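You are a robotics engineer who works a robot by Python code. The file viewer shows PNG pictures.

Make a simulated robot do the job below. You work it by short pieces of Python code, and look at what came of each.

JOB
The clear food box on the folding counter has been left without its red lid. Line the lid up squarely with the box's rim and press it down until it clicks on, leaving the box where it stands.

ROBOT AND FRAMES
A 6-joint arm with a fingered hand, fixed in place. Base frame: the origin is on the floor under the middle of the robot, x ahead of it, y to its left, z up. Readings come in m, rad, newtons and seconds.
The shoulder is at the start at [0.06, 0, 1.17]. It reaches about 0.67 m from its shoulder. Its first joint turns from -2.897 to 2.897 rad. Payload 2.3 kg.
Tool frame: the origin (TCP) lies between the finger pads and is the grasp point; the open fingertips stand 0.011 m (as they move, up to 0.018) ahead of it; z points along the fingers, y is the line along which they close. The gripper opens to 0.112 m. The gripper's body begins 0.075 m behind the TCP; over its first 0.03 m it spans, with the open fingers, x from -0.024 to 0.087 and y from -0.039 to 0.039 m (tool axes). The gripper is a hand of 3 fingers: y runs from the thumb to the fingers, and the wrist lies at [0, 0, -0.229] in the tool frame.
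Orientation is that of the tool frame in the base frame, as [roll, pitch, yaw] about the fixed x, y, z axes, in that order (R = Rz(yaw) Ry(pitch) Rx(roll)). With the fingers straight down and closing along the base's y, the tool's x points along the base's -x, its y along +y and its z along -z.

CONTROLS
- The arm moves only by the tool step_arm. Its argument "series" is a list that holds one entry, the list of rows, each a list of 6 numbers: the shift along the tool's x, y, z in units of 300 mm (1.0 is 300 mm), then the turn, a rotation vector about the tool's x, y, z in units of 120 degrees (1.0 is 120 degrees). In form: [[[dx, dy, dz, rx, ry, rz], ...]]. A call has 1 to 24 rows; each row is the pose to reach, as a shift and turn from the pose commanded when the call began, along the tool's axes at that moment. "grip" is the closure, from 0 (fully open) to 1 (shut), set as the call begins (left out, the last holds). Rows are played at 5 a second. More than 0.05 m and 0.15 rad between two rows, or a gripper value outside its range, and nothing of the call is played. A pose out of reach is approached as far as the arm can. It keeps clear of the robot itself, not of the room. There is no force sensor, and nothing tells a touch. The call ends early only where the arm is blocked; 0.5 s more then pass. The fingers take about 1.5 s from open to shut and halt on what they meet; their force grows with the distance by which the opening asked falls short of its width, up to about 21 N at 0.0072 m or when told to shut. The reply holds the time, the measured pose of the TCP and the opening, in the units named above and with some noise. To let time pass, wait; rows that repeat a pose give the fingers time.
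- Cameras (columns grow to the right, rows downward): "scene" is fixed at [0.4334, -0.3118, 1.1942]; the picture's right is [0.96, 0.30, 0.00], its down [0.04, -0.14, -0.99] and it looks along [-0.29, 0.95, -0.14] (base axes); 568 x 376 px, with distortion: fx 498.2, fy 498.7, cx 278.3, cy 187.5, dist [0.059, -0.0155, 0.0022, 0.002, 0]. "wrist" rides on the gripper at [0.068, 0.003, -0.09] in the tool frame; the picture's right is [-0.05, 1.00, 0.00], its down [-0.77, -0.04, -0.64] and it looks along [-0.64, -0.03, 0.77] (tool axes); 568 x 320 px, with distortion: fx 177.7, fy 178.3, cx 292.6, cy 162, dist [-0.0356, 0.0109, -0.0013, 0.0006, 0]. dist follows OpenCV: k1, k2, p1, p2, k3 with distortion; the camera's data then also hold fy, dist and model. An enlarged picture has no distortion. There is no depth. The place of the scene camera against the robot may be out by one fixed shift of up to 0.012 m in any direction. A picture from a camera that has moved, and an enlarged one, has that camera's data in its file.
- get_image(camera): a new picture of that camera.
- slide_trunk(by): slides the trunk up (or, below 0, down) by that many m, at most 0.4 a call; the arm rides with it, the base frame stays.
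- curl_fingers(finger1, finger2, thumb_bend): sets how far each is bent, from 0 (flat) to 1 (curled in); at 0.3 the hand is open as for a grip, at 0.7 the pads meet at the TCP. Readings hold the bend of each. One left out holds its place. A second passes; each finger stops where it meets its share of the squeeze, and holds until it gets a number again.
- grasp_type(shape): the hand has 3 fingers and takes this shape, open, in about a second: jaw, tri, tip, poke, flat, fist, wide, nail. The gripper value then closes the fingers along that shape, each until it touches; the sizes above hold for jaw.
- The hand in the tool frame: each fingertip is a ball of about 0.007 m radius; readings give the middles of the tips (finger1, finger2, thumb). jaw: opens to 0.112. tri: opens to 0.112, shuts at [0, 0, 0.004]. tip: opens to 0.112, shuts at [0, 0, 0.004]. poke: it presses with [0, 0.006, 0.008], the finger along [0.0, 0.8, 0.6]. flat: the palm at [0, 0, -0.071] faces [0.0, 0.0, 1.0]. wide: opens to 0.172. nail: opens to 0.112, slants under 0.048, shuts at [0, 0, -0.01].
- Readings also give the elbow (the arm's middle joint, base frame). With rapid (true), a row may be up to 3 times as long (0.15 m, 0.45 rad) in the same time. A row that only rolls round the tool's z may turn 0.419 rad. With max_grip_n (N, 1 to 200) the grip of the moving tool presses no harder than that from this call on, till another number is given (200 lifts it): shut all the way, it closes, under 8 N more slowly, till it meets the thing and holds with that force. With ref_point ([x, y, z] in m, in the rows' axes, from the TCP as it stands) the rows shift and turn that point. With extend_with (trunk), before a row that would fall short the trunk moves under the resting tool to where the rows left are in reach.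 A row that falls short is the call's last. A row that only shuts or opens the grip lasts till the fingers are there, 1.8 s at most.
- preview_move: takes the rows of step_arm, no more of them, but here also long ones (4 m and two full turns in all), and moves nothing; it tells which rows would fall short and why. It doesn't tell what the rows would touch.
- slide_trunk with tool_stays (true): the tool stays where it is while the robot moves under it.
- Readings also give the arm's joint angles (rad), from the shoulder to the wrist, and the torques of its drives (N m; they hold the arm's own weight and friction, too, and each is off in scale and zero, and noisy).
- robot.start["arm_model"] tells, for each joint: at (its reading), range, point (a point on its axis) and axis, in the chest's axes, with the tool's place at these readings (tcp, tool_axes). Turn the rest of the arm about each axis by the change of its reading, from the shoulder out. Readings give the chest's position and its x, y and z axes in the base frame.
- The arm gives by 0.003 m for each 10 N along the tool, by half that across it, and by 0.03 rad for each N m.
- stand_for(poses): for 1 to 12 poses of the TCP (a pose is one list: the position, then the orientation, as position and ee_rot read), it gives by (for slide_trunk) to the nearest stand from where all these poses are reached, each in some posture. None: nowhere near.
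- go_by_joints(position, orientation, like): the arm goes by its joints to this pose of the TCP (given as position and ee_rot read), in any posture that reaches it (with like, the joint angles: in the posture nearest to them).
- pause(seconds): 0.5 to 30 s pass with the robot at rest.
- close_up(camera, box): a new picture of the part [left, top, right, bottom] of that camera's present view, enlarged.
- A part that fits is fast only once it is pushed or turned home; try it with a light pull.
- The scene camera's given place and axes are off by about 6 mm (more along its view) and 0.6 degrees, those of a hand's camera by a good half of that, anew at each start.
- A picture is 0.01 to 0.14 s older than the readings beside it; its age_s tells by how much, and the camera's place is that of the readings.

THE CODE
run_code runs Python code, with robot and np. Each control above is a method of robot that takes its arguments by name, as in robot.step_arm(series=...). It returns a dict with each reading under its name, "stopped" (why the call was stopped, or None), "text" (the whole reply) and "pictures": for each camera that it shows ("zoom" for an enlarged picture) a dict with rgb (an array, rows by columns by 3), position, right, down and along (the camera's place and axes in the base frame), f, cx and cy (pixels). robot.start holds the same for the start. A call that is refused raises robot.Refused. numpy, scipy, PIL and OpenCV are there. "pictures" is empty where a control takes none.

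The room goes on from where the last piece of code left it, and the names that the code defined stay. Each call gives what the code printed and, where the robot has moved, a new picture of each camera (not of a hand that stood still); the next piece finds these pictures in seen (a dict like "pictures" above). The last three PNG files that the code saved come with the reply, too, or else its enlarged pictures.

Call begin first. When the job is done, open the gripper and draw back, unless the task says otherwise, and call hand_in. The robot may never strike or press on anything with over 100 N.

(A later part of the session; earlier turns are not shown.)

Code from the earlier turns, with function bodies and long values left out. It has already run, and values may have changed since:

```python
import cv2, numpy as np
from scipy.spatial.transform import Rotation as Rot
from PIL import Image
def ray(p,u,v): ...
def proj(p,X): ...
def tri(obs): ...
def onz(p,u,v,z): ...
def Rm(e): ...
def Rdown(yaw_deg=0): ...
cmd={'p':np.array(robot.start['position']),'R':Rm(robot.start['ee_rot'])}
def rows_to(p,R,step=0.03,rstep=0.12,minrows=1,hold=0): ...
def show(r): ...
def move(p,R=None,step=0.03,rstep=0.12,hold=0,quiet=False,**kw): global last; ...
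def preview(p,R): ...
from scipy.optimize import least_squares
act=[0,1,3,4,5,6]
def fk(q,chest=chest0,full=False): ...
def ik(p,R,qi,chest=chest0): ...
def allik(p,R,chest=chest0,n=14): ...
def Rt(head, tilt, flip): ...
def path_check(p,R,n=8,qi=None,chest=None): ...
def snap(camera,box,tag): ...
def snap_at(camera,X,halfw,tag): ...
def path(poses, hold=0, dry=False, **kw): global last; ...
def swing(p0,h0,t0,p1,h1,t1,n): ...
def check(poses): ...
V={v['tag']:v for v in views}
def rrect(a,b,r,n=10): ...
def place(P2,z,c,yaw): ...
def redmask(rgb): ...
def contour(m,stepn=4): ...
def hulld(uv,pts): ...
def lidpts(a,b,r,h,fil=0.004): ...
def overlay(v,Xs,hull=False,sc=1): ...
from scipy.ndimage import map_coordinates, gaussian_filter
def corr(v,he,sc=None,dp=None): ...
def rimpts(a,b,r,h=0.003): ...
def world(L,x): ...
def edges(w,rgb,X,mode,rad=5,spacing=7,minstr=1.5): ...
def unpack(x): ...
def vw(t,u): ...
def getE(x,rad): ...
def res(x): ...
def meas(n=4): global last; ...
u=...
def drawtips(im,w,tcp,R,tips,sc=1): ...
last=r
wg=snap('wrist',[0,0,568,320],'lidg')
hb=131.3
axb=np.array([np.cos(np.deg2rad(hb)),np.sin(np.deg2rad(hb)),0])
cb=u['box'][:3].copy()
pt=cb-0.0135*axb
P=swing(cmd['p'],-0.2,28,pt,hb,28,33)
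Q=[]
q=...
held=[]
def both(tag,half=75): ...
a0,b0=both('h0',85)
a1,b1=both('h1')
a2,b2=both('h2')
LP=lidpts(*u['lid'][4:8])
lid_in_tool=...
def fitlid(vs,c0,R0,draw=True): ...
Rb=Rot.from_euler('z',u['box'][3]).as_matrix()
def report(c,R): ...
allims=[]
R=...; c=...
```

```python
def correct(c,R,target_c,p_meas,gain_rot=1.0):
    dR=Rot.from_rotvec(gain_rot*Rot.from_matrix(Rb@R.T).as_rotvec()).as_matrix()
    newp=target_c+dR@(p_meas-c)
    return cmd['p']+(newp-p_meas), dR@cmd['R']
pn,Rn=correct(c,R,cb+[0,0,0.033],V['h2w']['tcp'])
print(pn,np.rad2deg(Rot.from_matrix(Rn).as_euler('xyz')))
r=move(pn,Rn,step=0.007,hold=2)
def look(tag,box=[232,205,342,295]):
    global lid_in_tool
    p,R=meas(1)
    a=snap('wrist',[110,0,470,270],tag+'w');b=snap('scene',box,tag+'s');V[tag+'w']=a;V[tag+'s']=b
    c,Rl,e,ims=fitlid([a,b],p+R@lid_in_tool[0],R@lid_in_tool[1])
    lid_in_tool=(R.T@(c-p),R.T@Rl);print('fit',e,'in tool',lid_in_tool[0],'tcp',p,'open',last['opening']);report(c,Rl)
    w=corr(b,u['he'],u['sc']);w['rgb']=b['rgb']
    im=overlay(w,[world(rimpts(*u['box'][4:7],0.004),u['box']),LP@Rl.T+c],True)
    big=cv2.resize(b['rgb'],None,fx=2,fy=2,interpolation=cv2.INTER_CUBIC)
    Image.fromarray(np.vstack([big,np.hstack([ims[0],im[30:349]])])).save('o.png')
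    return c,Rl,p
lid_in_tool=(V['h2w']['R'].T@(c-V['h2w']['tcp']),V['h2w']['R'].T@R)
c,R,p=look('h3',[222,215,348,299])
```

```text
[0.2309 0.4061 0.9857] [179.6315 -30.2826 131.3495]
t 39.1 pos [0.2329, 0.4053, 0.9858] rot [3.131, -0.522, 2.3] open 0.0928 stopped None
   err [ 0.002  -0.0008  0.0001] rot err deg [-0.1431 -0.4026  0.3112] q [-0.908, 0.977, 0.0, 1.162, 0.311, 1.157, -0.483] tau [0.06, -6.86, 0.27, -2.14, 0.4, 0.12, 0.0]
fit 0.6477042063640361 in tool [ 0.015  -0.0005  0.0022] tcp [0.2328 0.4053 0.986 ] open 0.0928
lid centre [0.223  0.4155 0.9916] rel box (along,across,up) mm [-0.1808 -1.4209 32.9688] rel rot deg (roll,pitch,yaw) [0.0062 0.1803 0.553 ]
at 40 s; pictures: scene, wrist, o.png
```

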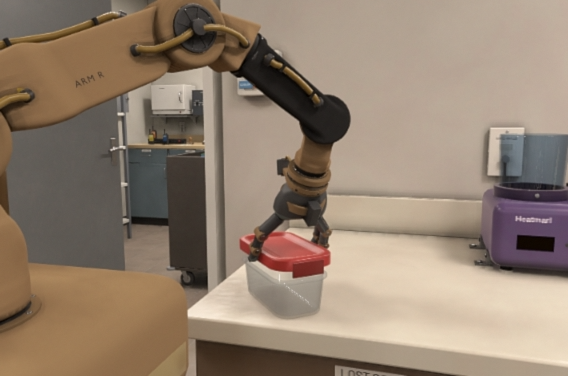

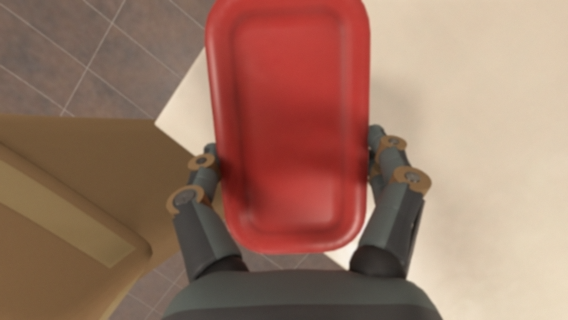

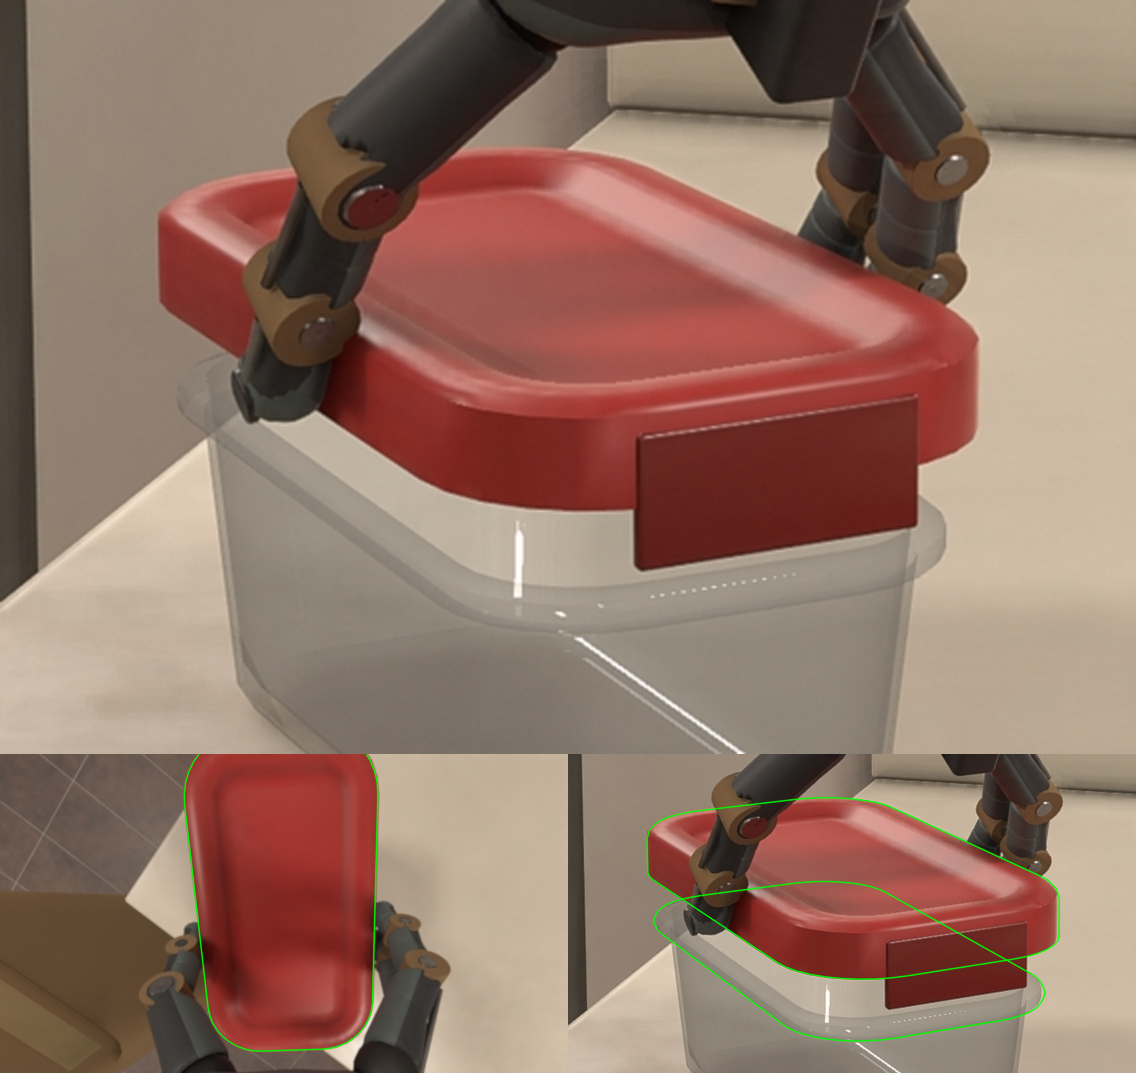

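```python
def counter_edges(w,rgb,zc=0.902):
    G=gaussian_filter(rgb[...,1].astype(float),0.7);H,W=G.shape;out=[]
    for k,(fix,rngs) in enumerate([(0.097,np.arange(0.330,0.40,0.002)),(0.3225,np.arange(0.103,0.30,0.002))]):
        vals=[];ds=np.arange(-0.008,0.008,0.0001)
        for s_ in rngs:
            X=np.c_[fix+ds,np.full(len(ds),s_),np.full(len(ds),zc)] if k==0 else np.c_[np.full(len(ds),s_),fix+ds,np.full(len(ds),zc)]
            uv=proj(w,X)
            if uv.min()<2 or uv[:,0].max()>W-3 or uv[:,1].max()>H-3: continue
            pr=map_coordinates(G,uv[:,::-1].T,order=3,prefilter=False);g=np.gradient(pr);i=np.argmax(g)
            if pr[-20:].min()>150 and pr[:20].max()<135: vals.append((s_,fix+ds[i]))
        vals=np.array(vals)
        if len(vals):
            out.append([ (lo,round(float(np.median(vals[(vals[:,0]>=lo)&(vals[:,0]<hi),1])),4)) for lo,hi in ([(0.33,0.36),(0.36,0.40)] if k==0 else [(0.10,0.13),(0.13,0.2),(0.2,0.3)]) if ((vals[:,0]>=lo)&(vals[:,0]<hi)).sum()>2])
    return out
for t in ['box0','box1','box2','box2near','box2far','box3']: print(t,counter_edges(vw(t,u),V[t]['rgb']))
for t in ['h2w','h3w']: print(t,counter_edges(corr(V[t],u['he']),V[t]['rgb']))
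```

```text
box0 [[(0.13, 0.3207), (0.2, 0.3208)]]
box1 [[(0.33, 0.094), (0.36, 0.094)], [(0.1, 0.3249), (0.13, 0.3224), (0.2, 0.323)]]
box2 [[(0.33, 0.0937), (0.36, 0.0937)], [(0.1, 0.3221), (0.13, 0.3225), (0.2, 0.3231)]]
box2near [[(0.13, 0.3225), (0.2, 0.323)]]
box2far []
box3 [[(0.36, 0.0958)], [(0.2, 0.3224)]]
h2w [[(0.33, 0.0928), (0.36, 0.0929)], [(0.1, 0.3231), (0.13, 0.3232)]]
h3w [[(0.33, 0.0953), (0.36, 0.0952)], [(0.1, 0.323), (0.13, 0.3231)]]
at 40 s; pictures: none, as the robot has not moved
```

```python
def anchored(a):
    ce=counter_edges(corr(a,u['he']),a['rgb'])
    dx=0.09385-np.mean([v for _,v in ce[0]]);dy=0.3224-np.mean([v for lo,v in ce[1] if lo<0.19])
    a2=dict(a);a2['position']=np.array(a['position'])+[dx,dy,0];print('anchor mm',round(dx*1000,1),round(dy*1000,1));return a2
for t in ('h2','h3'):
    a,b=V[t+'w'],V[t+'s']
    c,R,e,ims=fitlid([anchored(a),b],a['tcp']+a['R']@lid_in_tool[0],a['R']@lid_in_tool[1]);print(e);report(c,R)
    c1,R1,e,ims=fitlid([anchored(a)],c,R);print('wrist only',e);report(c1,R1)
    c1,R1,e,ims=fitlid([b],c,R);print('scene only',e);report(c1,R1)
```

```text
anchor mm 1.0 -0.7
0.8677774854598846
lid centre [0.2223 0.4124 1.0255] rel box (along,across,up) mm [-2.0411  1.2253 66.8923] rel rot deg (roll,pitch,yaw) [0.319  2.2699 0.6079]
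anchor mm 1.0 -0.7
wrist only 0.5636320137996996
lid centre [0.2226 0.4127 1.0264] rel box (along,across,up) mm [-1.9286  0.7574 67.7746] rel rot deg (roll,pitch,yaw) [1.0478 1.6845 0.5269]
scene only 0.7851718898782167
lid centre [0.2205 0.4165 1.0244] rel box (along,across,up) mm [ 2.2758 -0.1461 65.8203] rel rot deg (roll,pitch,yaw) [0.2153 2.2292 0.3696]
anchor mm -1.4 -0.6
0.766554294475484
lid centre [0.2221 0.4149 0.9918] rel box (along,across,up) mm [-0.0558 -0.3154 33.1913] rel rot deg (roll,pitch,yaw) [0.3462 0.0399 0.79  ]
anchor mm -1.4 -0.6
wrist only 0.5635179970840942
lid centre [0.2226 0.4146 0.9916] rel box (along,across,up) mm [-0.5389 -0.4832 32.9333] rel rot deg (roll,pitch,yaw) [ 1.0998 -0.3437  0.6336]
scene only 0.5377042924708715
lid centre [0.222  0.4177 0.991 ] rel box (along,across,up) mm [ 2.1534 -2.1109 32.3306] rel rot deg (roll,pitch,yaw) [-0.0362  0.1239  0.5183]
at 40 s; pictures: none, as the robot has not moved
```

```python
def shift(al=0,ac=0,up=0,yaw=0,pitch=0,roll=0,step=0.004,**kw):
    dR=Rb@Rot.from_euler('xyz',[roll,pitch,yaw],degrees=True).as_matrix()@Rb.T
    cc=cmd['p']+cmd['R']@lid_in_tool[0]
    return move(cc+dR@(cmd['p']-cc)+Rb@np.array([al,ac,up])/1000,dR@cmd['R'],step=step,hold=2,**kw)
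shift(al=0,ac=0.8,up=-13,yaw=-0.6,roll=-0.2)
c,R,p=look('h4',[222,222,348,306])
c,R,e,ims=fitlid([anchored(V['h4w']),V['h4s']],c,R);report(c,R)
```

```text
t 40.9 pos [0.2314, 0.4027, 0.9727] rot [3.127, -0.529, 2.29] open 0.0928 stopped None
   err [ 0.0012 -0.0028 -0.    ] rot err deg [ 0.1544 -0.1358  0.222 ] q [-0.906, 0.993, 0.0, 1.201, 0.363, 1.098, -0.504] tau [0.01, -6.69, 0.25, -2.39, 0.36, 0.16, -0.01]
fit 0.8273027044814342 in tool [0.015  0.0005 0.0016] tcp [0.2313 0.4027 0.9728] open 0.0928
lid centre [0.2226 0.4134 0.979 ] rel box (along,across,up) mm [-1.4934  0.279  20.4149] rel rot deg (roll,pitch,yaw) [-0.1876 -0.1453  0.1928]
anchor mm -0.9 -0.2
lid centre [0.2221 0.4134 0.9792] rel box (along,across,up) mm [-1.1183  0.7172 20.5581] rel rot deg (roll,pitch,yaw) [-0.0307 -0.194  -0.2335]
at 41 s; pictures: scene, wrist, o.png
```

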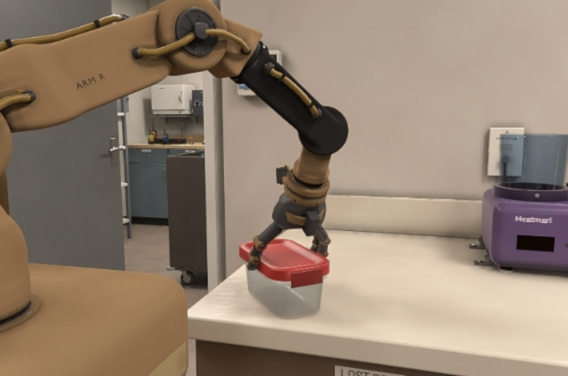

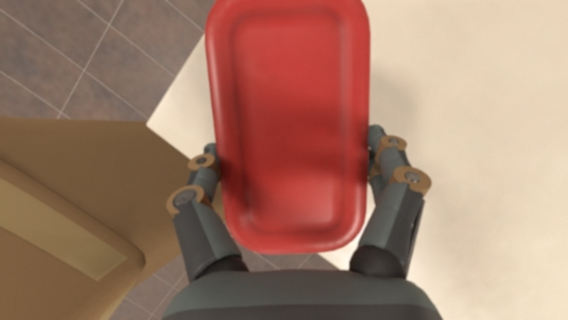

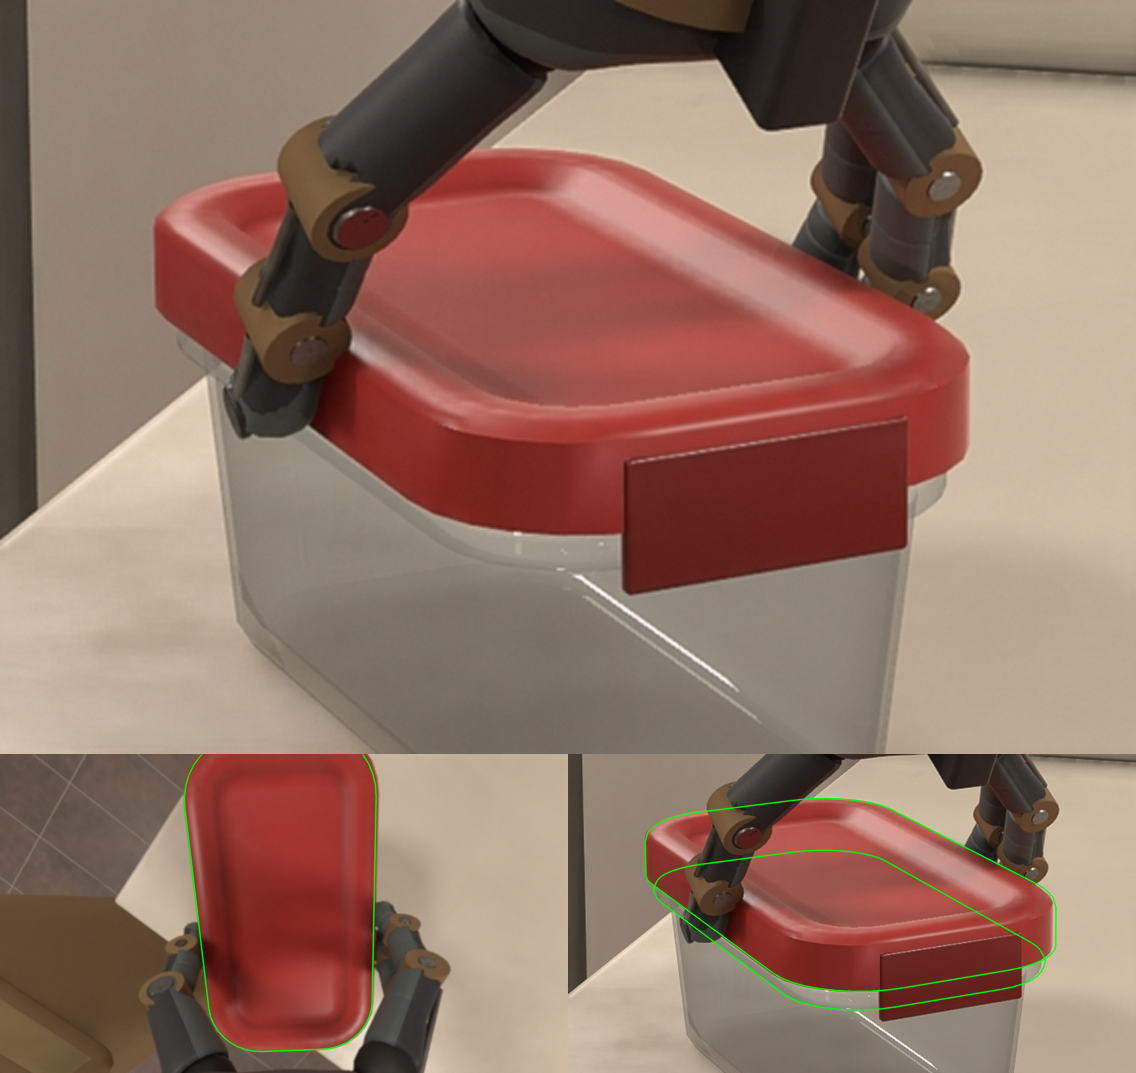

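```python
print(meas.tq)
shift(al=0.8,ac=-0.4,up=-7,step=0.002)
c,R,p=look('h5',[222,232,348,316])
c,R,e,ims=fitlid([anchored(V['h5w']),V['h5s']],c,R);report(c,R);print(meas.tq)
```

```text
[ 0.12 -6.39  0.36 -2.35  0.41  0.14 -0.05]
t 42.9 pos [0.2315, 0.4051, 0.9652] rot [3.128, -0.528, 2.29] open 0.0927 stopped None
   err [ 0.0015 -0.0013 -0.0005] rot err deg [ 0.0787 -0.1361  0.251 ] q [-0.906, 1.016, 0.0, 1.189, 0.37, 1.087, -0.51] tau [-0.12, -6.27, 0.23, -2.47, 0.33, 0.19, 0.0]
fit 0.6936133405994936 in tool [ 0.0154 -0.0005  0.0012] tcp [0.2315 0.4052 0.9652] open 0.0927
lid centre [0.222  0.4153 0.9719] rel box (along,across,up) mm [ 0.3606 -0.5103 13.3075] rel rot deg (roll,pitch,yaw) [ 0.0393 -0.3013  0.016 ]
anchor mm -0.2 -1.0
lid centre [0.2219 0.4145 0.9721] rel box (along,across,up) mm [-0.166   0.0853 13.5169] rel rot deg (roll,pitch,yaw) [ 0.233  -0.3341  0.1821]
[ 0.23 -6.5   0.28 -2.31  0.42  0.15 -0.04]
at 43 s; pictures: scene, wrist, o.png
```

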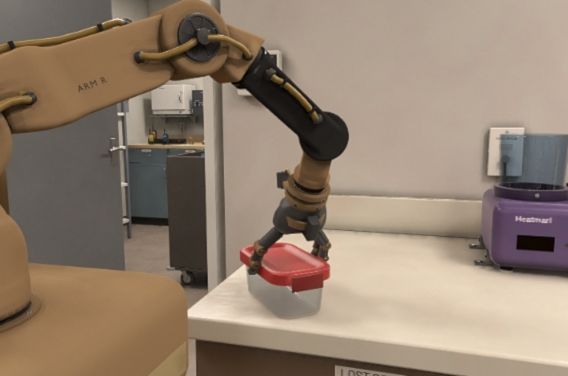

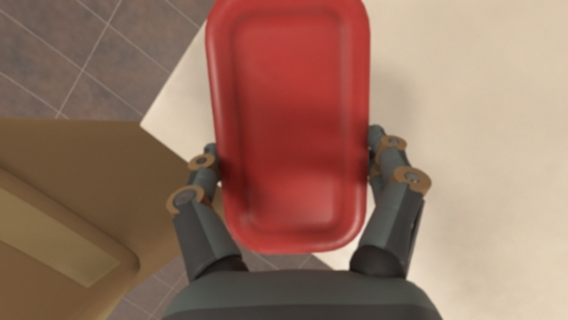

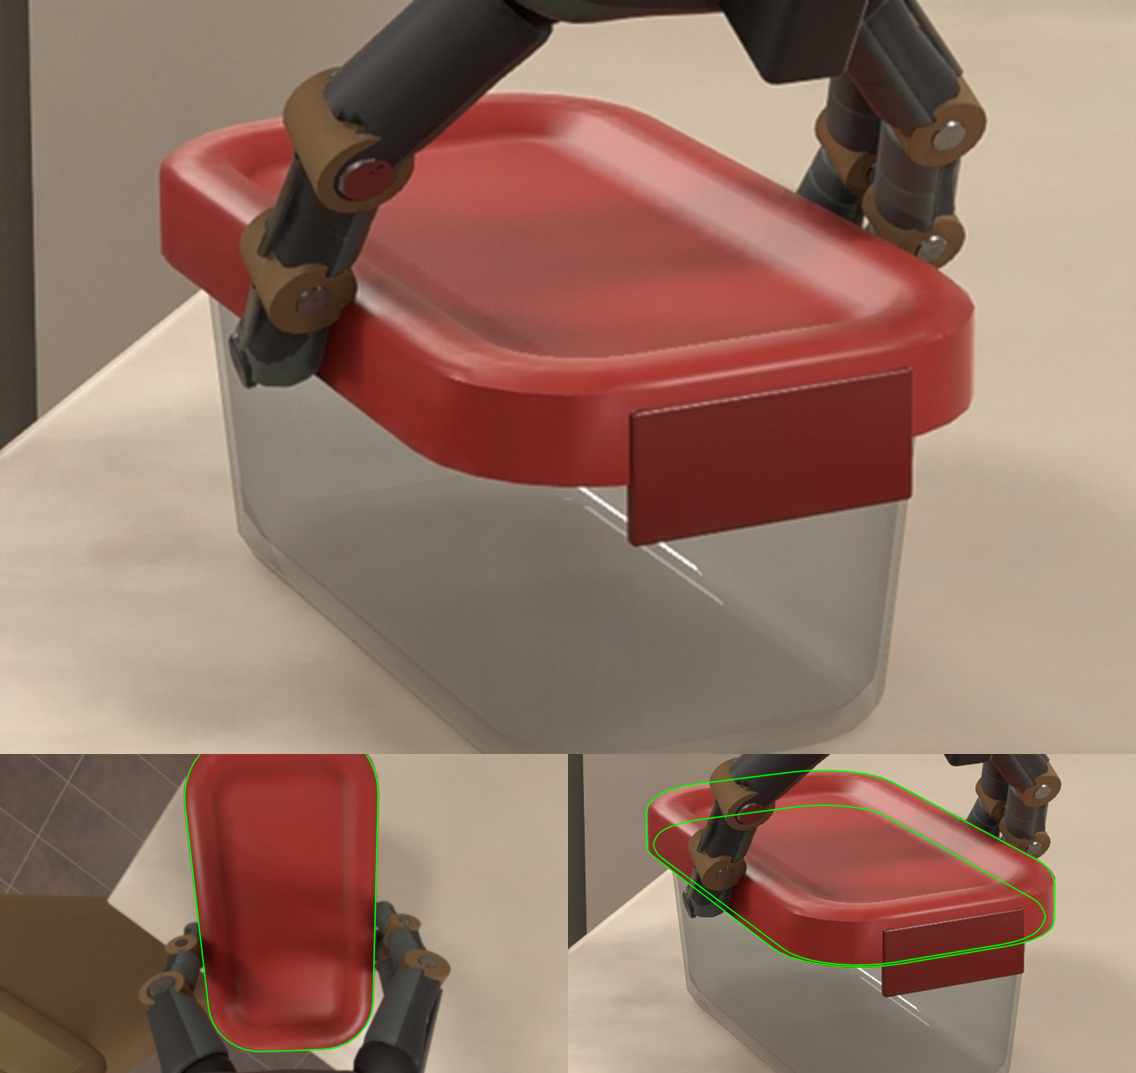

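```python
for t in ('h6','h7'):
    shift(up=-3,step=0.0015)
    c,R,p=look(t,[222,232,348,316])
    c,R,e,ims=fitlid([anchored(V[t+'w']),V[t+'s']],c,R);report(c,R);print(meas.tq,last['fingertips'])
    if meas.tq[1]>-5.0: break
```

```text
t 44.4 pos [0.2311, 0.4064, 0.9626] rot [3.128, -0.528, 2.29] open 0.0927 stopped None
   err [ 0.0011  0.     -0.0001] rot err deg [ 0.0787 -0.1361  0.251 ] q [-0.908, 1.026, 0.0, 1.183, 0.374, 1.084, -0.51] tau [0.09, -6.71, 0.19, -2.29, 0.44, 0.13, -0.05]
fit 0.6502362736240618 in tool [ 0.0142 -0.0004  0.0008] tcp [0.2311 0.4064 0.9627] open 0.0927
lid centre [0.2225 0.4157 0.9692] rel box (along,across,up) mm [ 0.3056 -1.1166 10.5345] rel rot deg (roll,pitch,yaw) [-0.1284  0.2319 -0.1217]
anchor mm -1.8 -0.9
lid centre [0.2214 0.4149 0.9693] rel box (along,across,up) mm [ 0.4482  0.2618 10.6616] rel rot deg (roll,pitch,yaw) [0.5337 0.0344 0.2294]
[ 0.01 -6.56  0.29 -2.43  0.44  0.14 -0.05] [[0.0099, 0.0518, 0.0053], [-0.0102, 0.0531, 0.0044], [-0.0001, -0.0548, 0.0039]]
t 46.3 pos [0.2306, 0.4041, 0.9595] rot [3.129, -0.527, 2.289] open 0.0927 stopped None
   err [ 0.0006 -0.0023 -0.0002] rot err deg [ 0.003  -0.1365  0.2226] q [-0.908, 1.03, 0.0, 1.189, 0.382, 1.073, -0.515] tau [0.03, -5.9, 0.32, -2.3, 0.27, 0.13, -0.06]
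fit 0.6648273558845985 in tool [0.0159 0.0012 0.0019] tcp [0.2305 0.4041 0.9595] open 0.0929
lid centre [0.2217 0.416  0.9659] rel box (along,across,up) mm [ 1.0592 -0.734   7.2703] rel rot deg (roll,pitch,yaw) [0.03   0.44   0.0175]
anchor mm -1.9 -1.4
lid centre [0.2206 0.4146 0.9663] rel box (along,across,up) mm [0.7764 0.9985 7.7116] rel rot deg (roll,pitch,yaw) [0.0283 0.3956 0.8875]
[ 0.19 -6.29  0.27 -2.24  0.34  0.04 -0.07] [[0.0101, 0.0528, 0.003], [-0.0105, 0.0531, 0.0056], [0.0001, -0.054, 0.0041]]
at 47 s; pictures: scene, wrist, o.png
```

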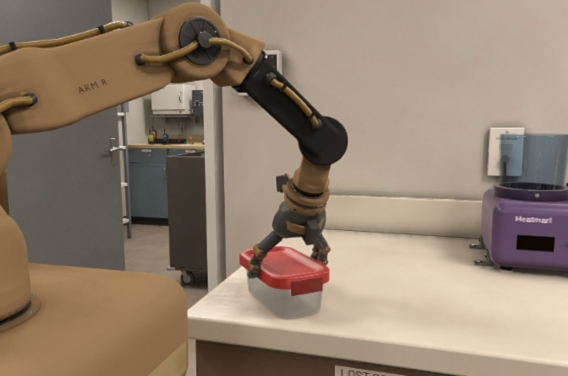

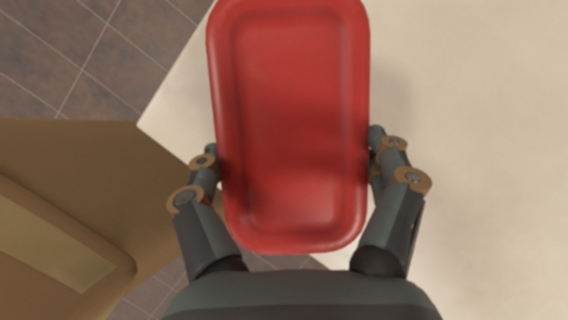

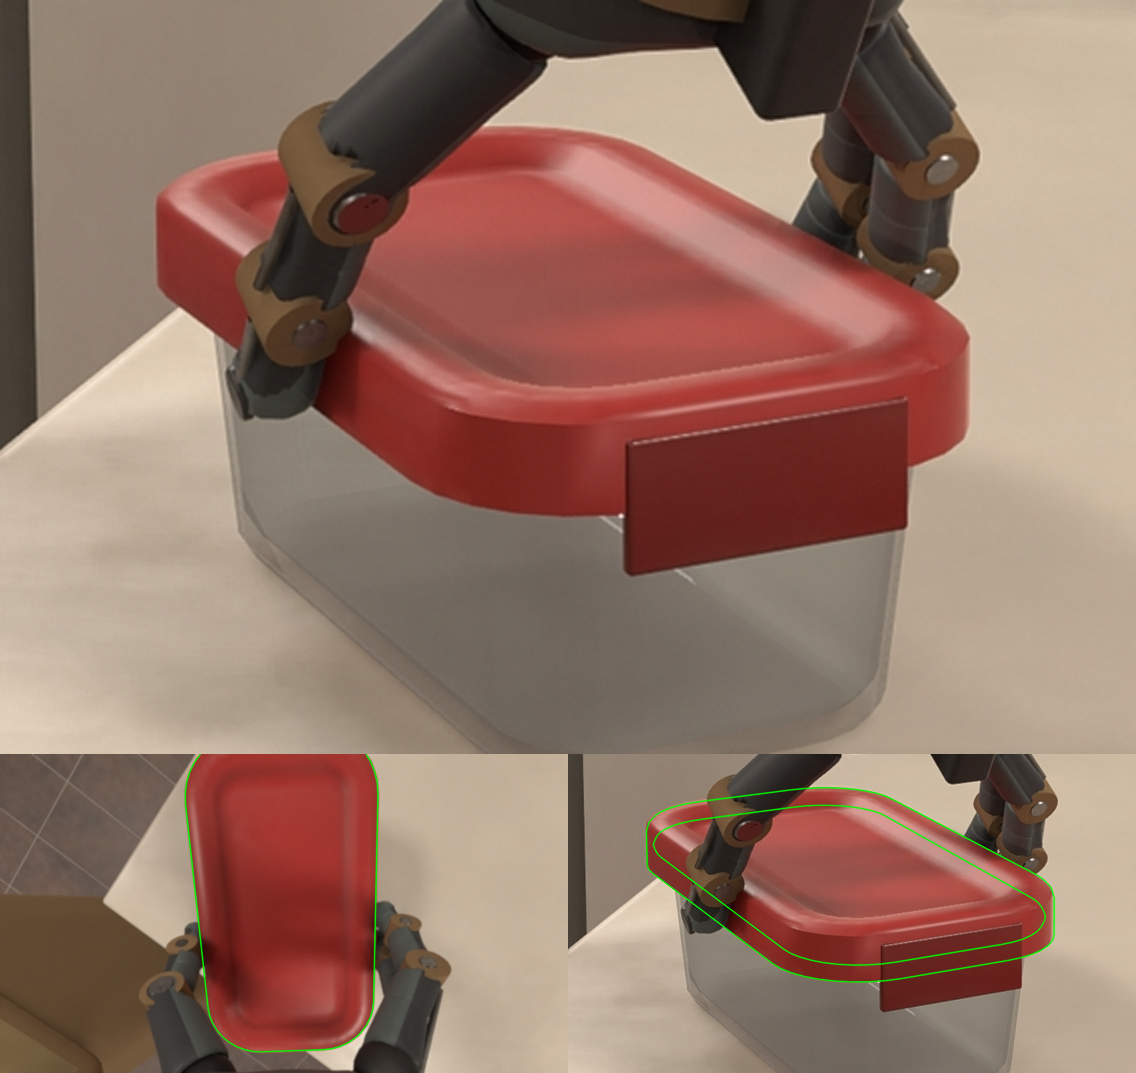

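```python
shift(up=-3,step=0.001)
c,R,p=look('h8',[222,232,348,316])
c,R,e,ims=fitlid([anchored(V['h8w']),V['h8s']],c,R);report(c,R);meas(3);print(meas.tq,last['fingertips'])
for t in ('h5','h6','h7','h8'):
    c1,R1,e,ims=fitlid([V[t+'s']],c+[0,0,{'h5':.006,'h6':.003}.get(t,0)],R);m=redmask(V[t+'s']['rgb']);ys,xs=np.nonzero(m);print(t,xs.min(),xs.max(),ys.min(),ys.max(),V[t+'s']['f'])
```

```text
t 48.1 pos [0.23, 0.4044, 0.9596] rot [3.128, -0.53, 2.289] open 0.0929 stopped None
   err [ 0.     -0.002   0.0029] rot err deg [ 0.1651 -0.0609  0.1935] q [-0.908, 1.035, 0.0, 1.187, 0.384, 1.072, -0.515] tau [0.02, -4.46, 0.32, -1.19, -0.36, -0.15, -0.06]
fit 0.6646676788984004 in tool [0.0155 0.0014 0.002 ] tcp [0.23   0.4044 0.9597] open 0.0929
lid centre [0.2216 0.4162 0.9658] rel box (along,across,up) mm [ 1.2747 -0.7656  7.1908] rel rot deg (roll,pitch,yaw) [0.1698 0.3595 0.0236]
anchor mm -1.6 -1.6
lid centre [0.2207 0.4146 0.9662] rel box (along,across,up) mm [0.7231 0.9057 7.5895] rel rot deg (roll,pitch,yaw) [0.4156 0.2968 0.7177]
[ 0.06   -4.4933  0.2767 -1.2033 -0.3067 -0.1467 -0.0633] [[0.0101, 0.0528, 0.003], [-0.0105, 0.0531, 0.0056], [0.0001, -0.054, 0.0041]]
h5 158 485 46 272 2249.9
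h6 159 485 54 278 2249.9
h7 157 483 63 286 2249.9
h8 158 483 63 287 2249.9
at 50 s; pictures: scene, wrist, o.png
```

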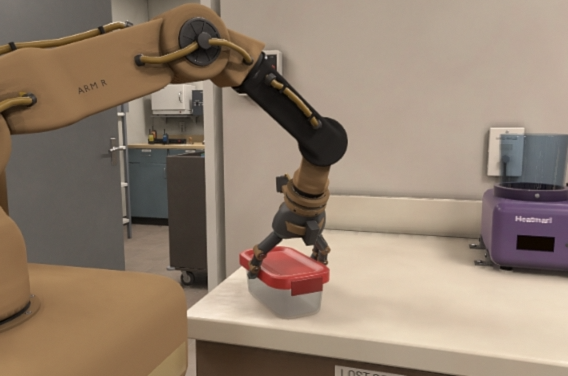

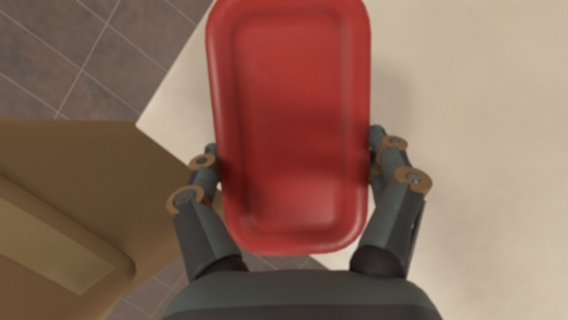

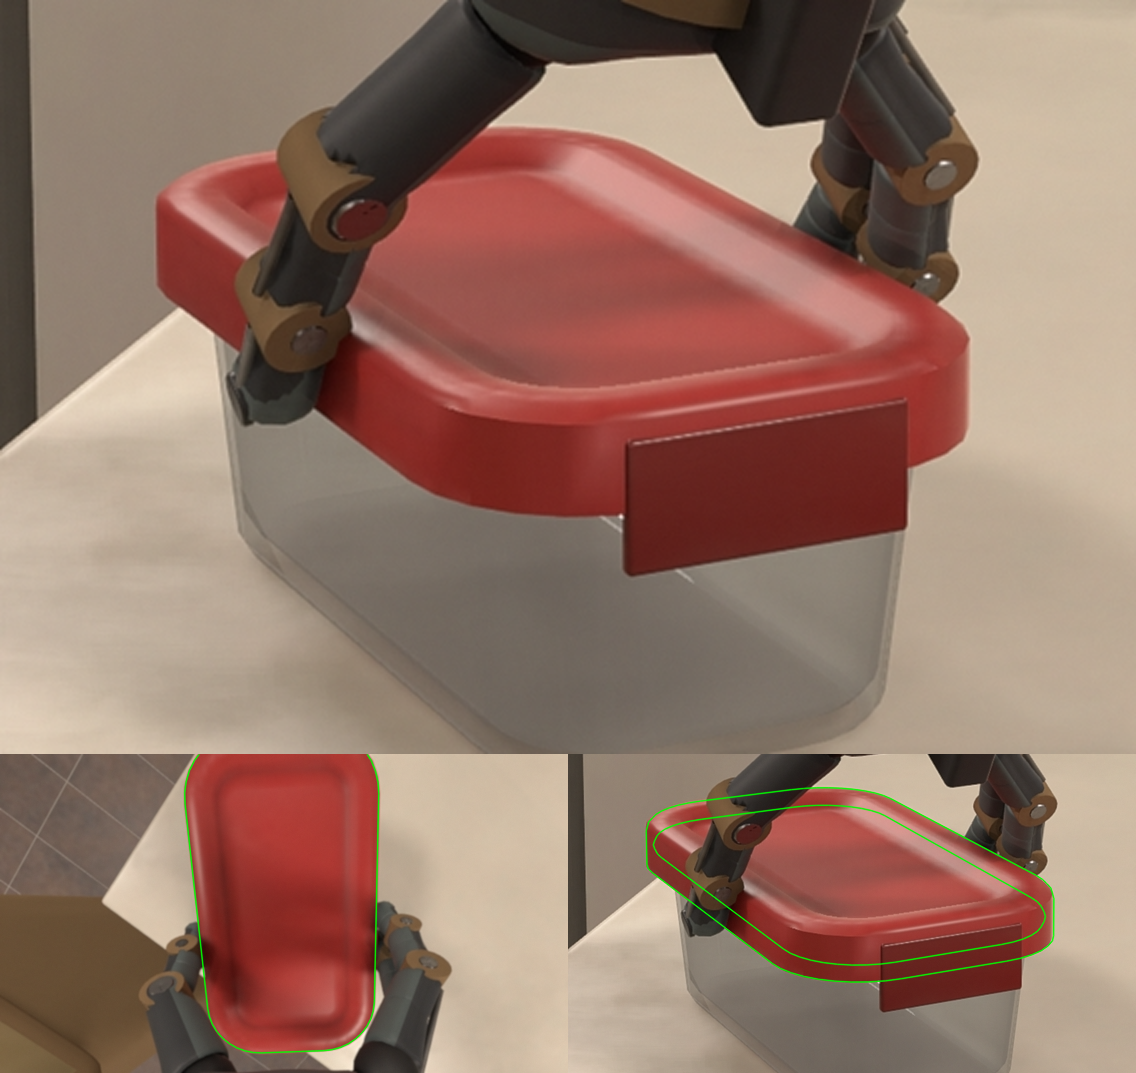

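```python
shift(up=2,step=0.001)
r=robot.step_arm(series=[[[0,0,0,0,0,0]]*6],grip=0.0);last=r;print(r['opening'])
shift(up=55,step=0.01)
p,Rr=meas(1)
def rest(tag,wrist=True):
    b=snap('scene',[222,232,348,316],tag+'s');V[tag+'s']=b;vs=[b]
    if wrist:
        a=snap_at('wrist',cb,200,tag+'w');V[tag+'w']=a;vs=[anchored(a),b]
    c,R,e,ims=fitlid(vs,cb+[0,0,0.006],Rb);report(c,R)
    m=redmask(b['rgb']);ys,xs=np.nonzero(m);print(tag,xs.min(),xs.max(),ys.min(),ys.max())
    big=cv2.resize(b['rgb'],None,fx=2,fy=2,interpolation=cv2.INTER_CUBIC)
    Image.fromarray(np.vstack([big,np.hstack([ims[0][:319],ims[-1][30:349]])])).save('o.png')
    return c,R
c,R=rest('r0')
```

```text
t 51.2 pos [0.2299, 0.4044, 0.9599] rot [3.129, -0.528, 2.29] open 0.0929 stopped None
   err [-0.0001 -0.002   0.0012] rot err deg [ 0.0462 -0.0988  0.2798] q [-0.909, 1.033, 0.0, 1.187, 0.384, 1.072, -0.515] tau [0.04, -4.97, 0.34, -1.45, -0.13, -0.07, -0.06]
0.1118
t 55.1 pos [0.23, 0.4051, 1.0132] rot [3.127, -0.526, 2.291] open 0.1118 stopped None
   err [ 0.     -0.0013 -0.0005] rot err deg [ 0.025  -0.2488  0.2796] q [-0.909, 0.904, 0.0, 1.175, 0.281, 1.208, -0.454] tau [0.2, -6.28, 0.32, -2.28, 0.46, 0.1, -0.08]
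anchor mm -1.1 -0.4
lid centre [0.2211 0.4151 0.9664] rel box (along,across,up) mm [0.7884 0.2646 7.808 ] rel rot deg (roll,pitch,yaw) [0.3915 0.3059 0.2488]
r0 79 483 65 286
at 56 s; pictures: scene, wrist, o.png
```

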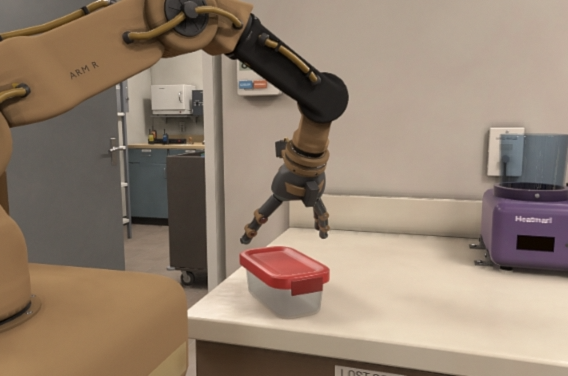

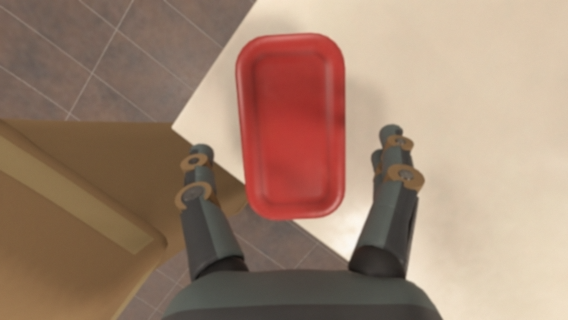

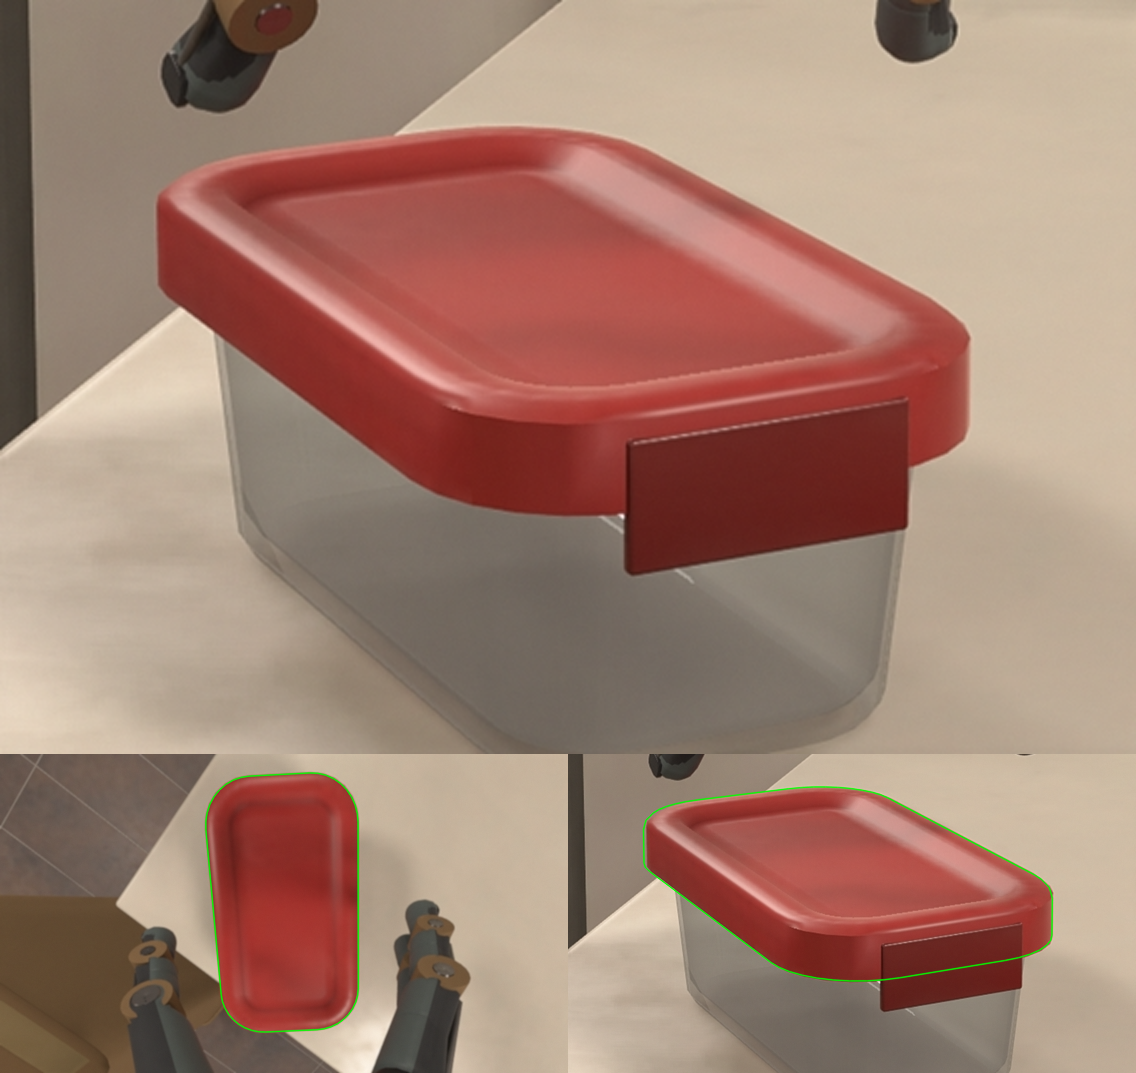

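```python
def Rlean(yawhead,leanhead,t):
    axis=np.array([np.sin(np.deg2rad(leanhead)),-np.cos(np.deg2rad(leanhead)),0])
    return Rot.from_rotvec(axis*np.deg2rad(t)).as_matrix()@Rt(yawhead,0,True)
for t in (4,6,8,10,12):
    Rp=Rlean(131.3,68.7,t)
    print(t,Rp[:,2],[(np.round(q[act],2),round(e,4)) for q,e in [ik(np.array([0.2215,0.415,z]),Rp,np.array(last['joint angles'])) for z in (0.945,1.02)]])
Rp=Rlean(131.3,68.7,10)
preview([0.2215,0.415,1.02],Rp)
```

```text
4 [ 0.0253  0.065  -0.9976] [(array([-1.2 ,  1.18,  0.79, -0.36,  1.3 ,  0.12]), np.float64(0.0)), (array([-1.2 ,  1.08,  0.64, -0.48,  1.61,  0.  ]), np.float64(0.0))]
6 [ 0.038   0.0974 -0.9945] [(array([-1.2 ,  1.12,  0.92, -0.32,  1.17,  0.16]), np.float64(0.0)), (array([-1.2 ,  1.  ,  0.8 , -0.42,  1.46,  0.06]), np.float64(0.0))]
8 [ 0.0506  0.1297 -0.9903] [(array([-1.2 ,  1.07,  1.02, -0.29,  1.06,  0.2 ]), np.float64(0.0)), (array([-1.2 ,  0.94,  0.93, -0.38,  1.34,  0.1 ]), np.float64(0.0))]
10 [ 0.0631  0.1618 -0.9848] [(array([-1.2 ,  1.03,  1.11, -0.25,  0.96,  0.23]), np.float64(0.0)), (array([-1.2 ,  0.89,  1.03, -0.34,  1.23,  0.14]), np.float64(0.0))]
12 [ 0.0755  0.1937 -0.9781] [(array([-1.2 ,  1.  ,  1.2 , -0.23,  0.86,  0.26]), np.float64(0.0)), (array([-1.2 ,  0.85,  1.12, -0.31,  1.13,  0.17]), np.float64(0.0))]
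every row is in reach
fingertips at the last pose, as now bent (base frame): [[0.263, 0.463, 1.026], [0.275, 0.447, 1.025], [0.175, 0.373, 1.007]]
at 56 s; pictures: scene, wrist
```

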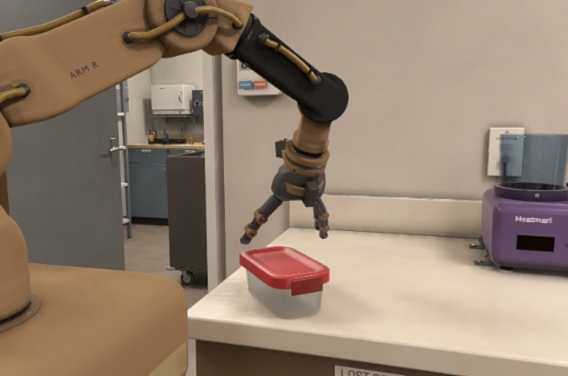

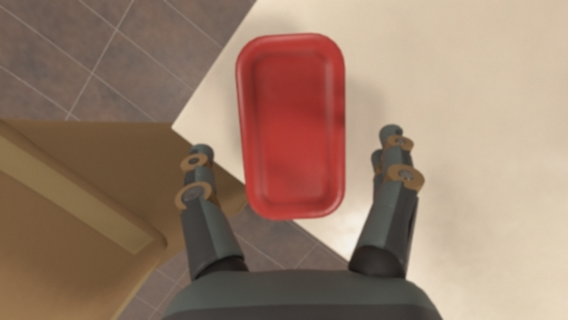

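```python
Rp=Rlean(131.3,68.7,6)
r=move([0.2215,0.4155,1.02],Rp,rstep=0.06,hold=2)
r=robot.grasp_type(shape='fist');last=r;print(r['text'])
b=snap('scene',[200,170,380,290],'fist')
w=corr(b,u['he'],u['sc']);w['rgb']=b['rgb'];im=overlay(w,[],True,2)
Image.fromarray(drawtips(im,w,np.array(r['position']),Rm(r['ee_rot']),last['fingertips'],2)).save('o.png')
```

```text
t 57.9 pos [0.2211, 0.4136, 1.0205] rot [3.045, -0.044, 2.299] open 0.1118 stopped None
   err [-0.0004 -0.0019  0.0005] rot err deg [-0.0419 -0.3087  0.2852] q [-1.197, 0.976, 0.0, 0.853, -0.412, 1.428, 0.066] tau [0.23, -6.78, 0.32, -2.27, 0.09, -0.12, -0.04]
clock: 59.5
position: [0.2212, 0.4137, 1.0206]
ee_rot: [3.045, -0.047, 2.297]
opening: 0.0003
shape: fist
bend: [1.0, 1.0, 0.94]
fingertips: [[0.01, -0.0301, -0.0746], [-0.0102, -0.0314, -0.0746], [-0.0007, 0.0097, -0.0063]]
joint angles: [-1.197, 0.976, 0.0, 0.855, -0.41, 1.426, 0.065]
joint torques: [0.18, -6.23, 0.3, -2.55, 0.01, -0.06, -0.03]
elbow: [0.1351, 0.1938, 1.2707]
trunk travel left (down, up): [-0.525, 0.065]
chest position: [-0.0004, 0.003, 1.1694]
chest axes: [[1.0, 0.0, 0.0008], [0.0, 1.0, -0.0025], [-0.0008, 0.0025, 1.0]]
at 60 s; pictures: scene, wrist, o.png
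```

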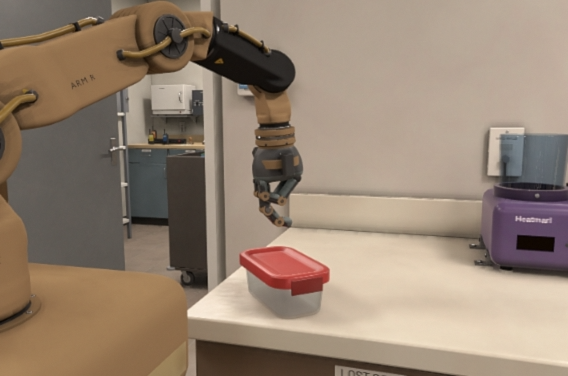

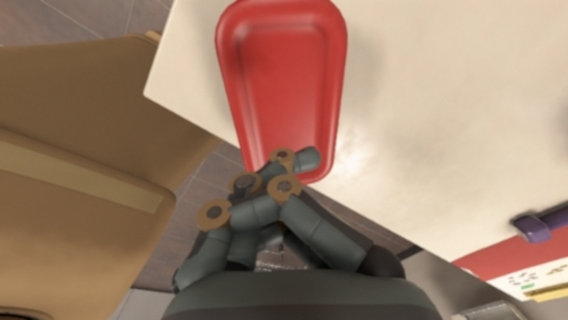

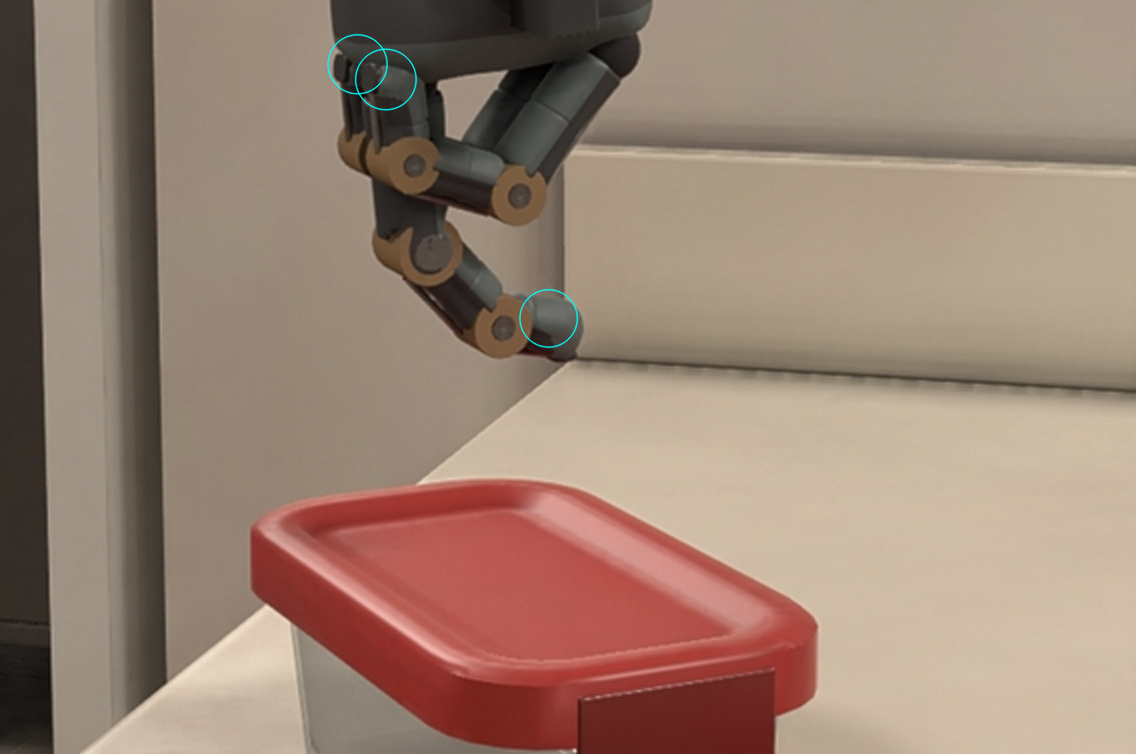

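```python
r=robot.grasp_type(shape='jaw')
r=robot.step_arm(series=[[[0,0,0,0,0,0]]*10],grip=1.0,max_grip_n=200);last=r;print(r['fingertips'],r['bend'],r['opening'])
r=move([0.2208,0.4158,0.985],step=0.01,hold=2)
p,R=meas(3);tq0=meas.tq.copy();print(p,tq0,[p+R@np.array(t) for t in last['fingertips']])
b=snap('scene',[210,200,360,300],'jaw')
w=corr(b,u['he'],u['sc']);w['rgb']=b['rgb'];im=overlay(w,[],True,2)
Image.fromarray(drawtips(im,w,p,R,last['fingertips'],2)).save('o.png')
```

```text
[[0.0103, -0.0021, 0.0033], [-0.0095, -0.0018, 0.0034], [-0.0005, 0.0033, 0.0]] [0.74, 0.74, 0.74] 0.0001
t 69.6 pos [0.2213, 0.4151, 0.9851] rot [3.045, -0.047, 2.297] open 0.0001 stopped None
   err [ 0.0005 -0.0007  0.0001] rot err deg [ 0.0865 -0.1947  0.1703] q [-1.197, 1.021, 0.0, 0.929, -0.358, 1.276, 0.12] tau [0.18, -6.57, 0.27, -2.38, 0.01, -0.06, -0.05]
[0.2213 0.4151 0.9851] [ 0.2067 -6.5567  0.2633 -2.4567  0.0067 -0.0533 -0.0467] [array([0.2128, 0.4219, 0.9827]), array([0.2268, 0.4062, 0.9814]), array([0.2231, 0.4174, 0.9852])]
at 72 s; pictures: scene, wrist, o.png
```

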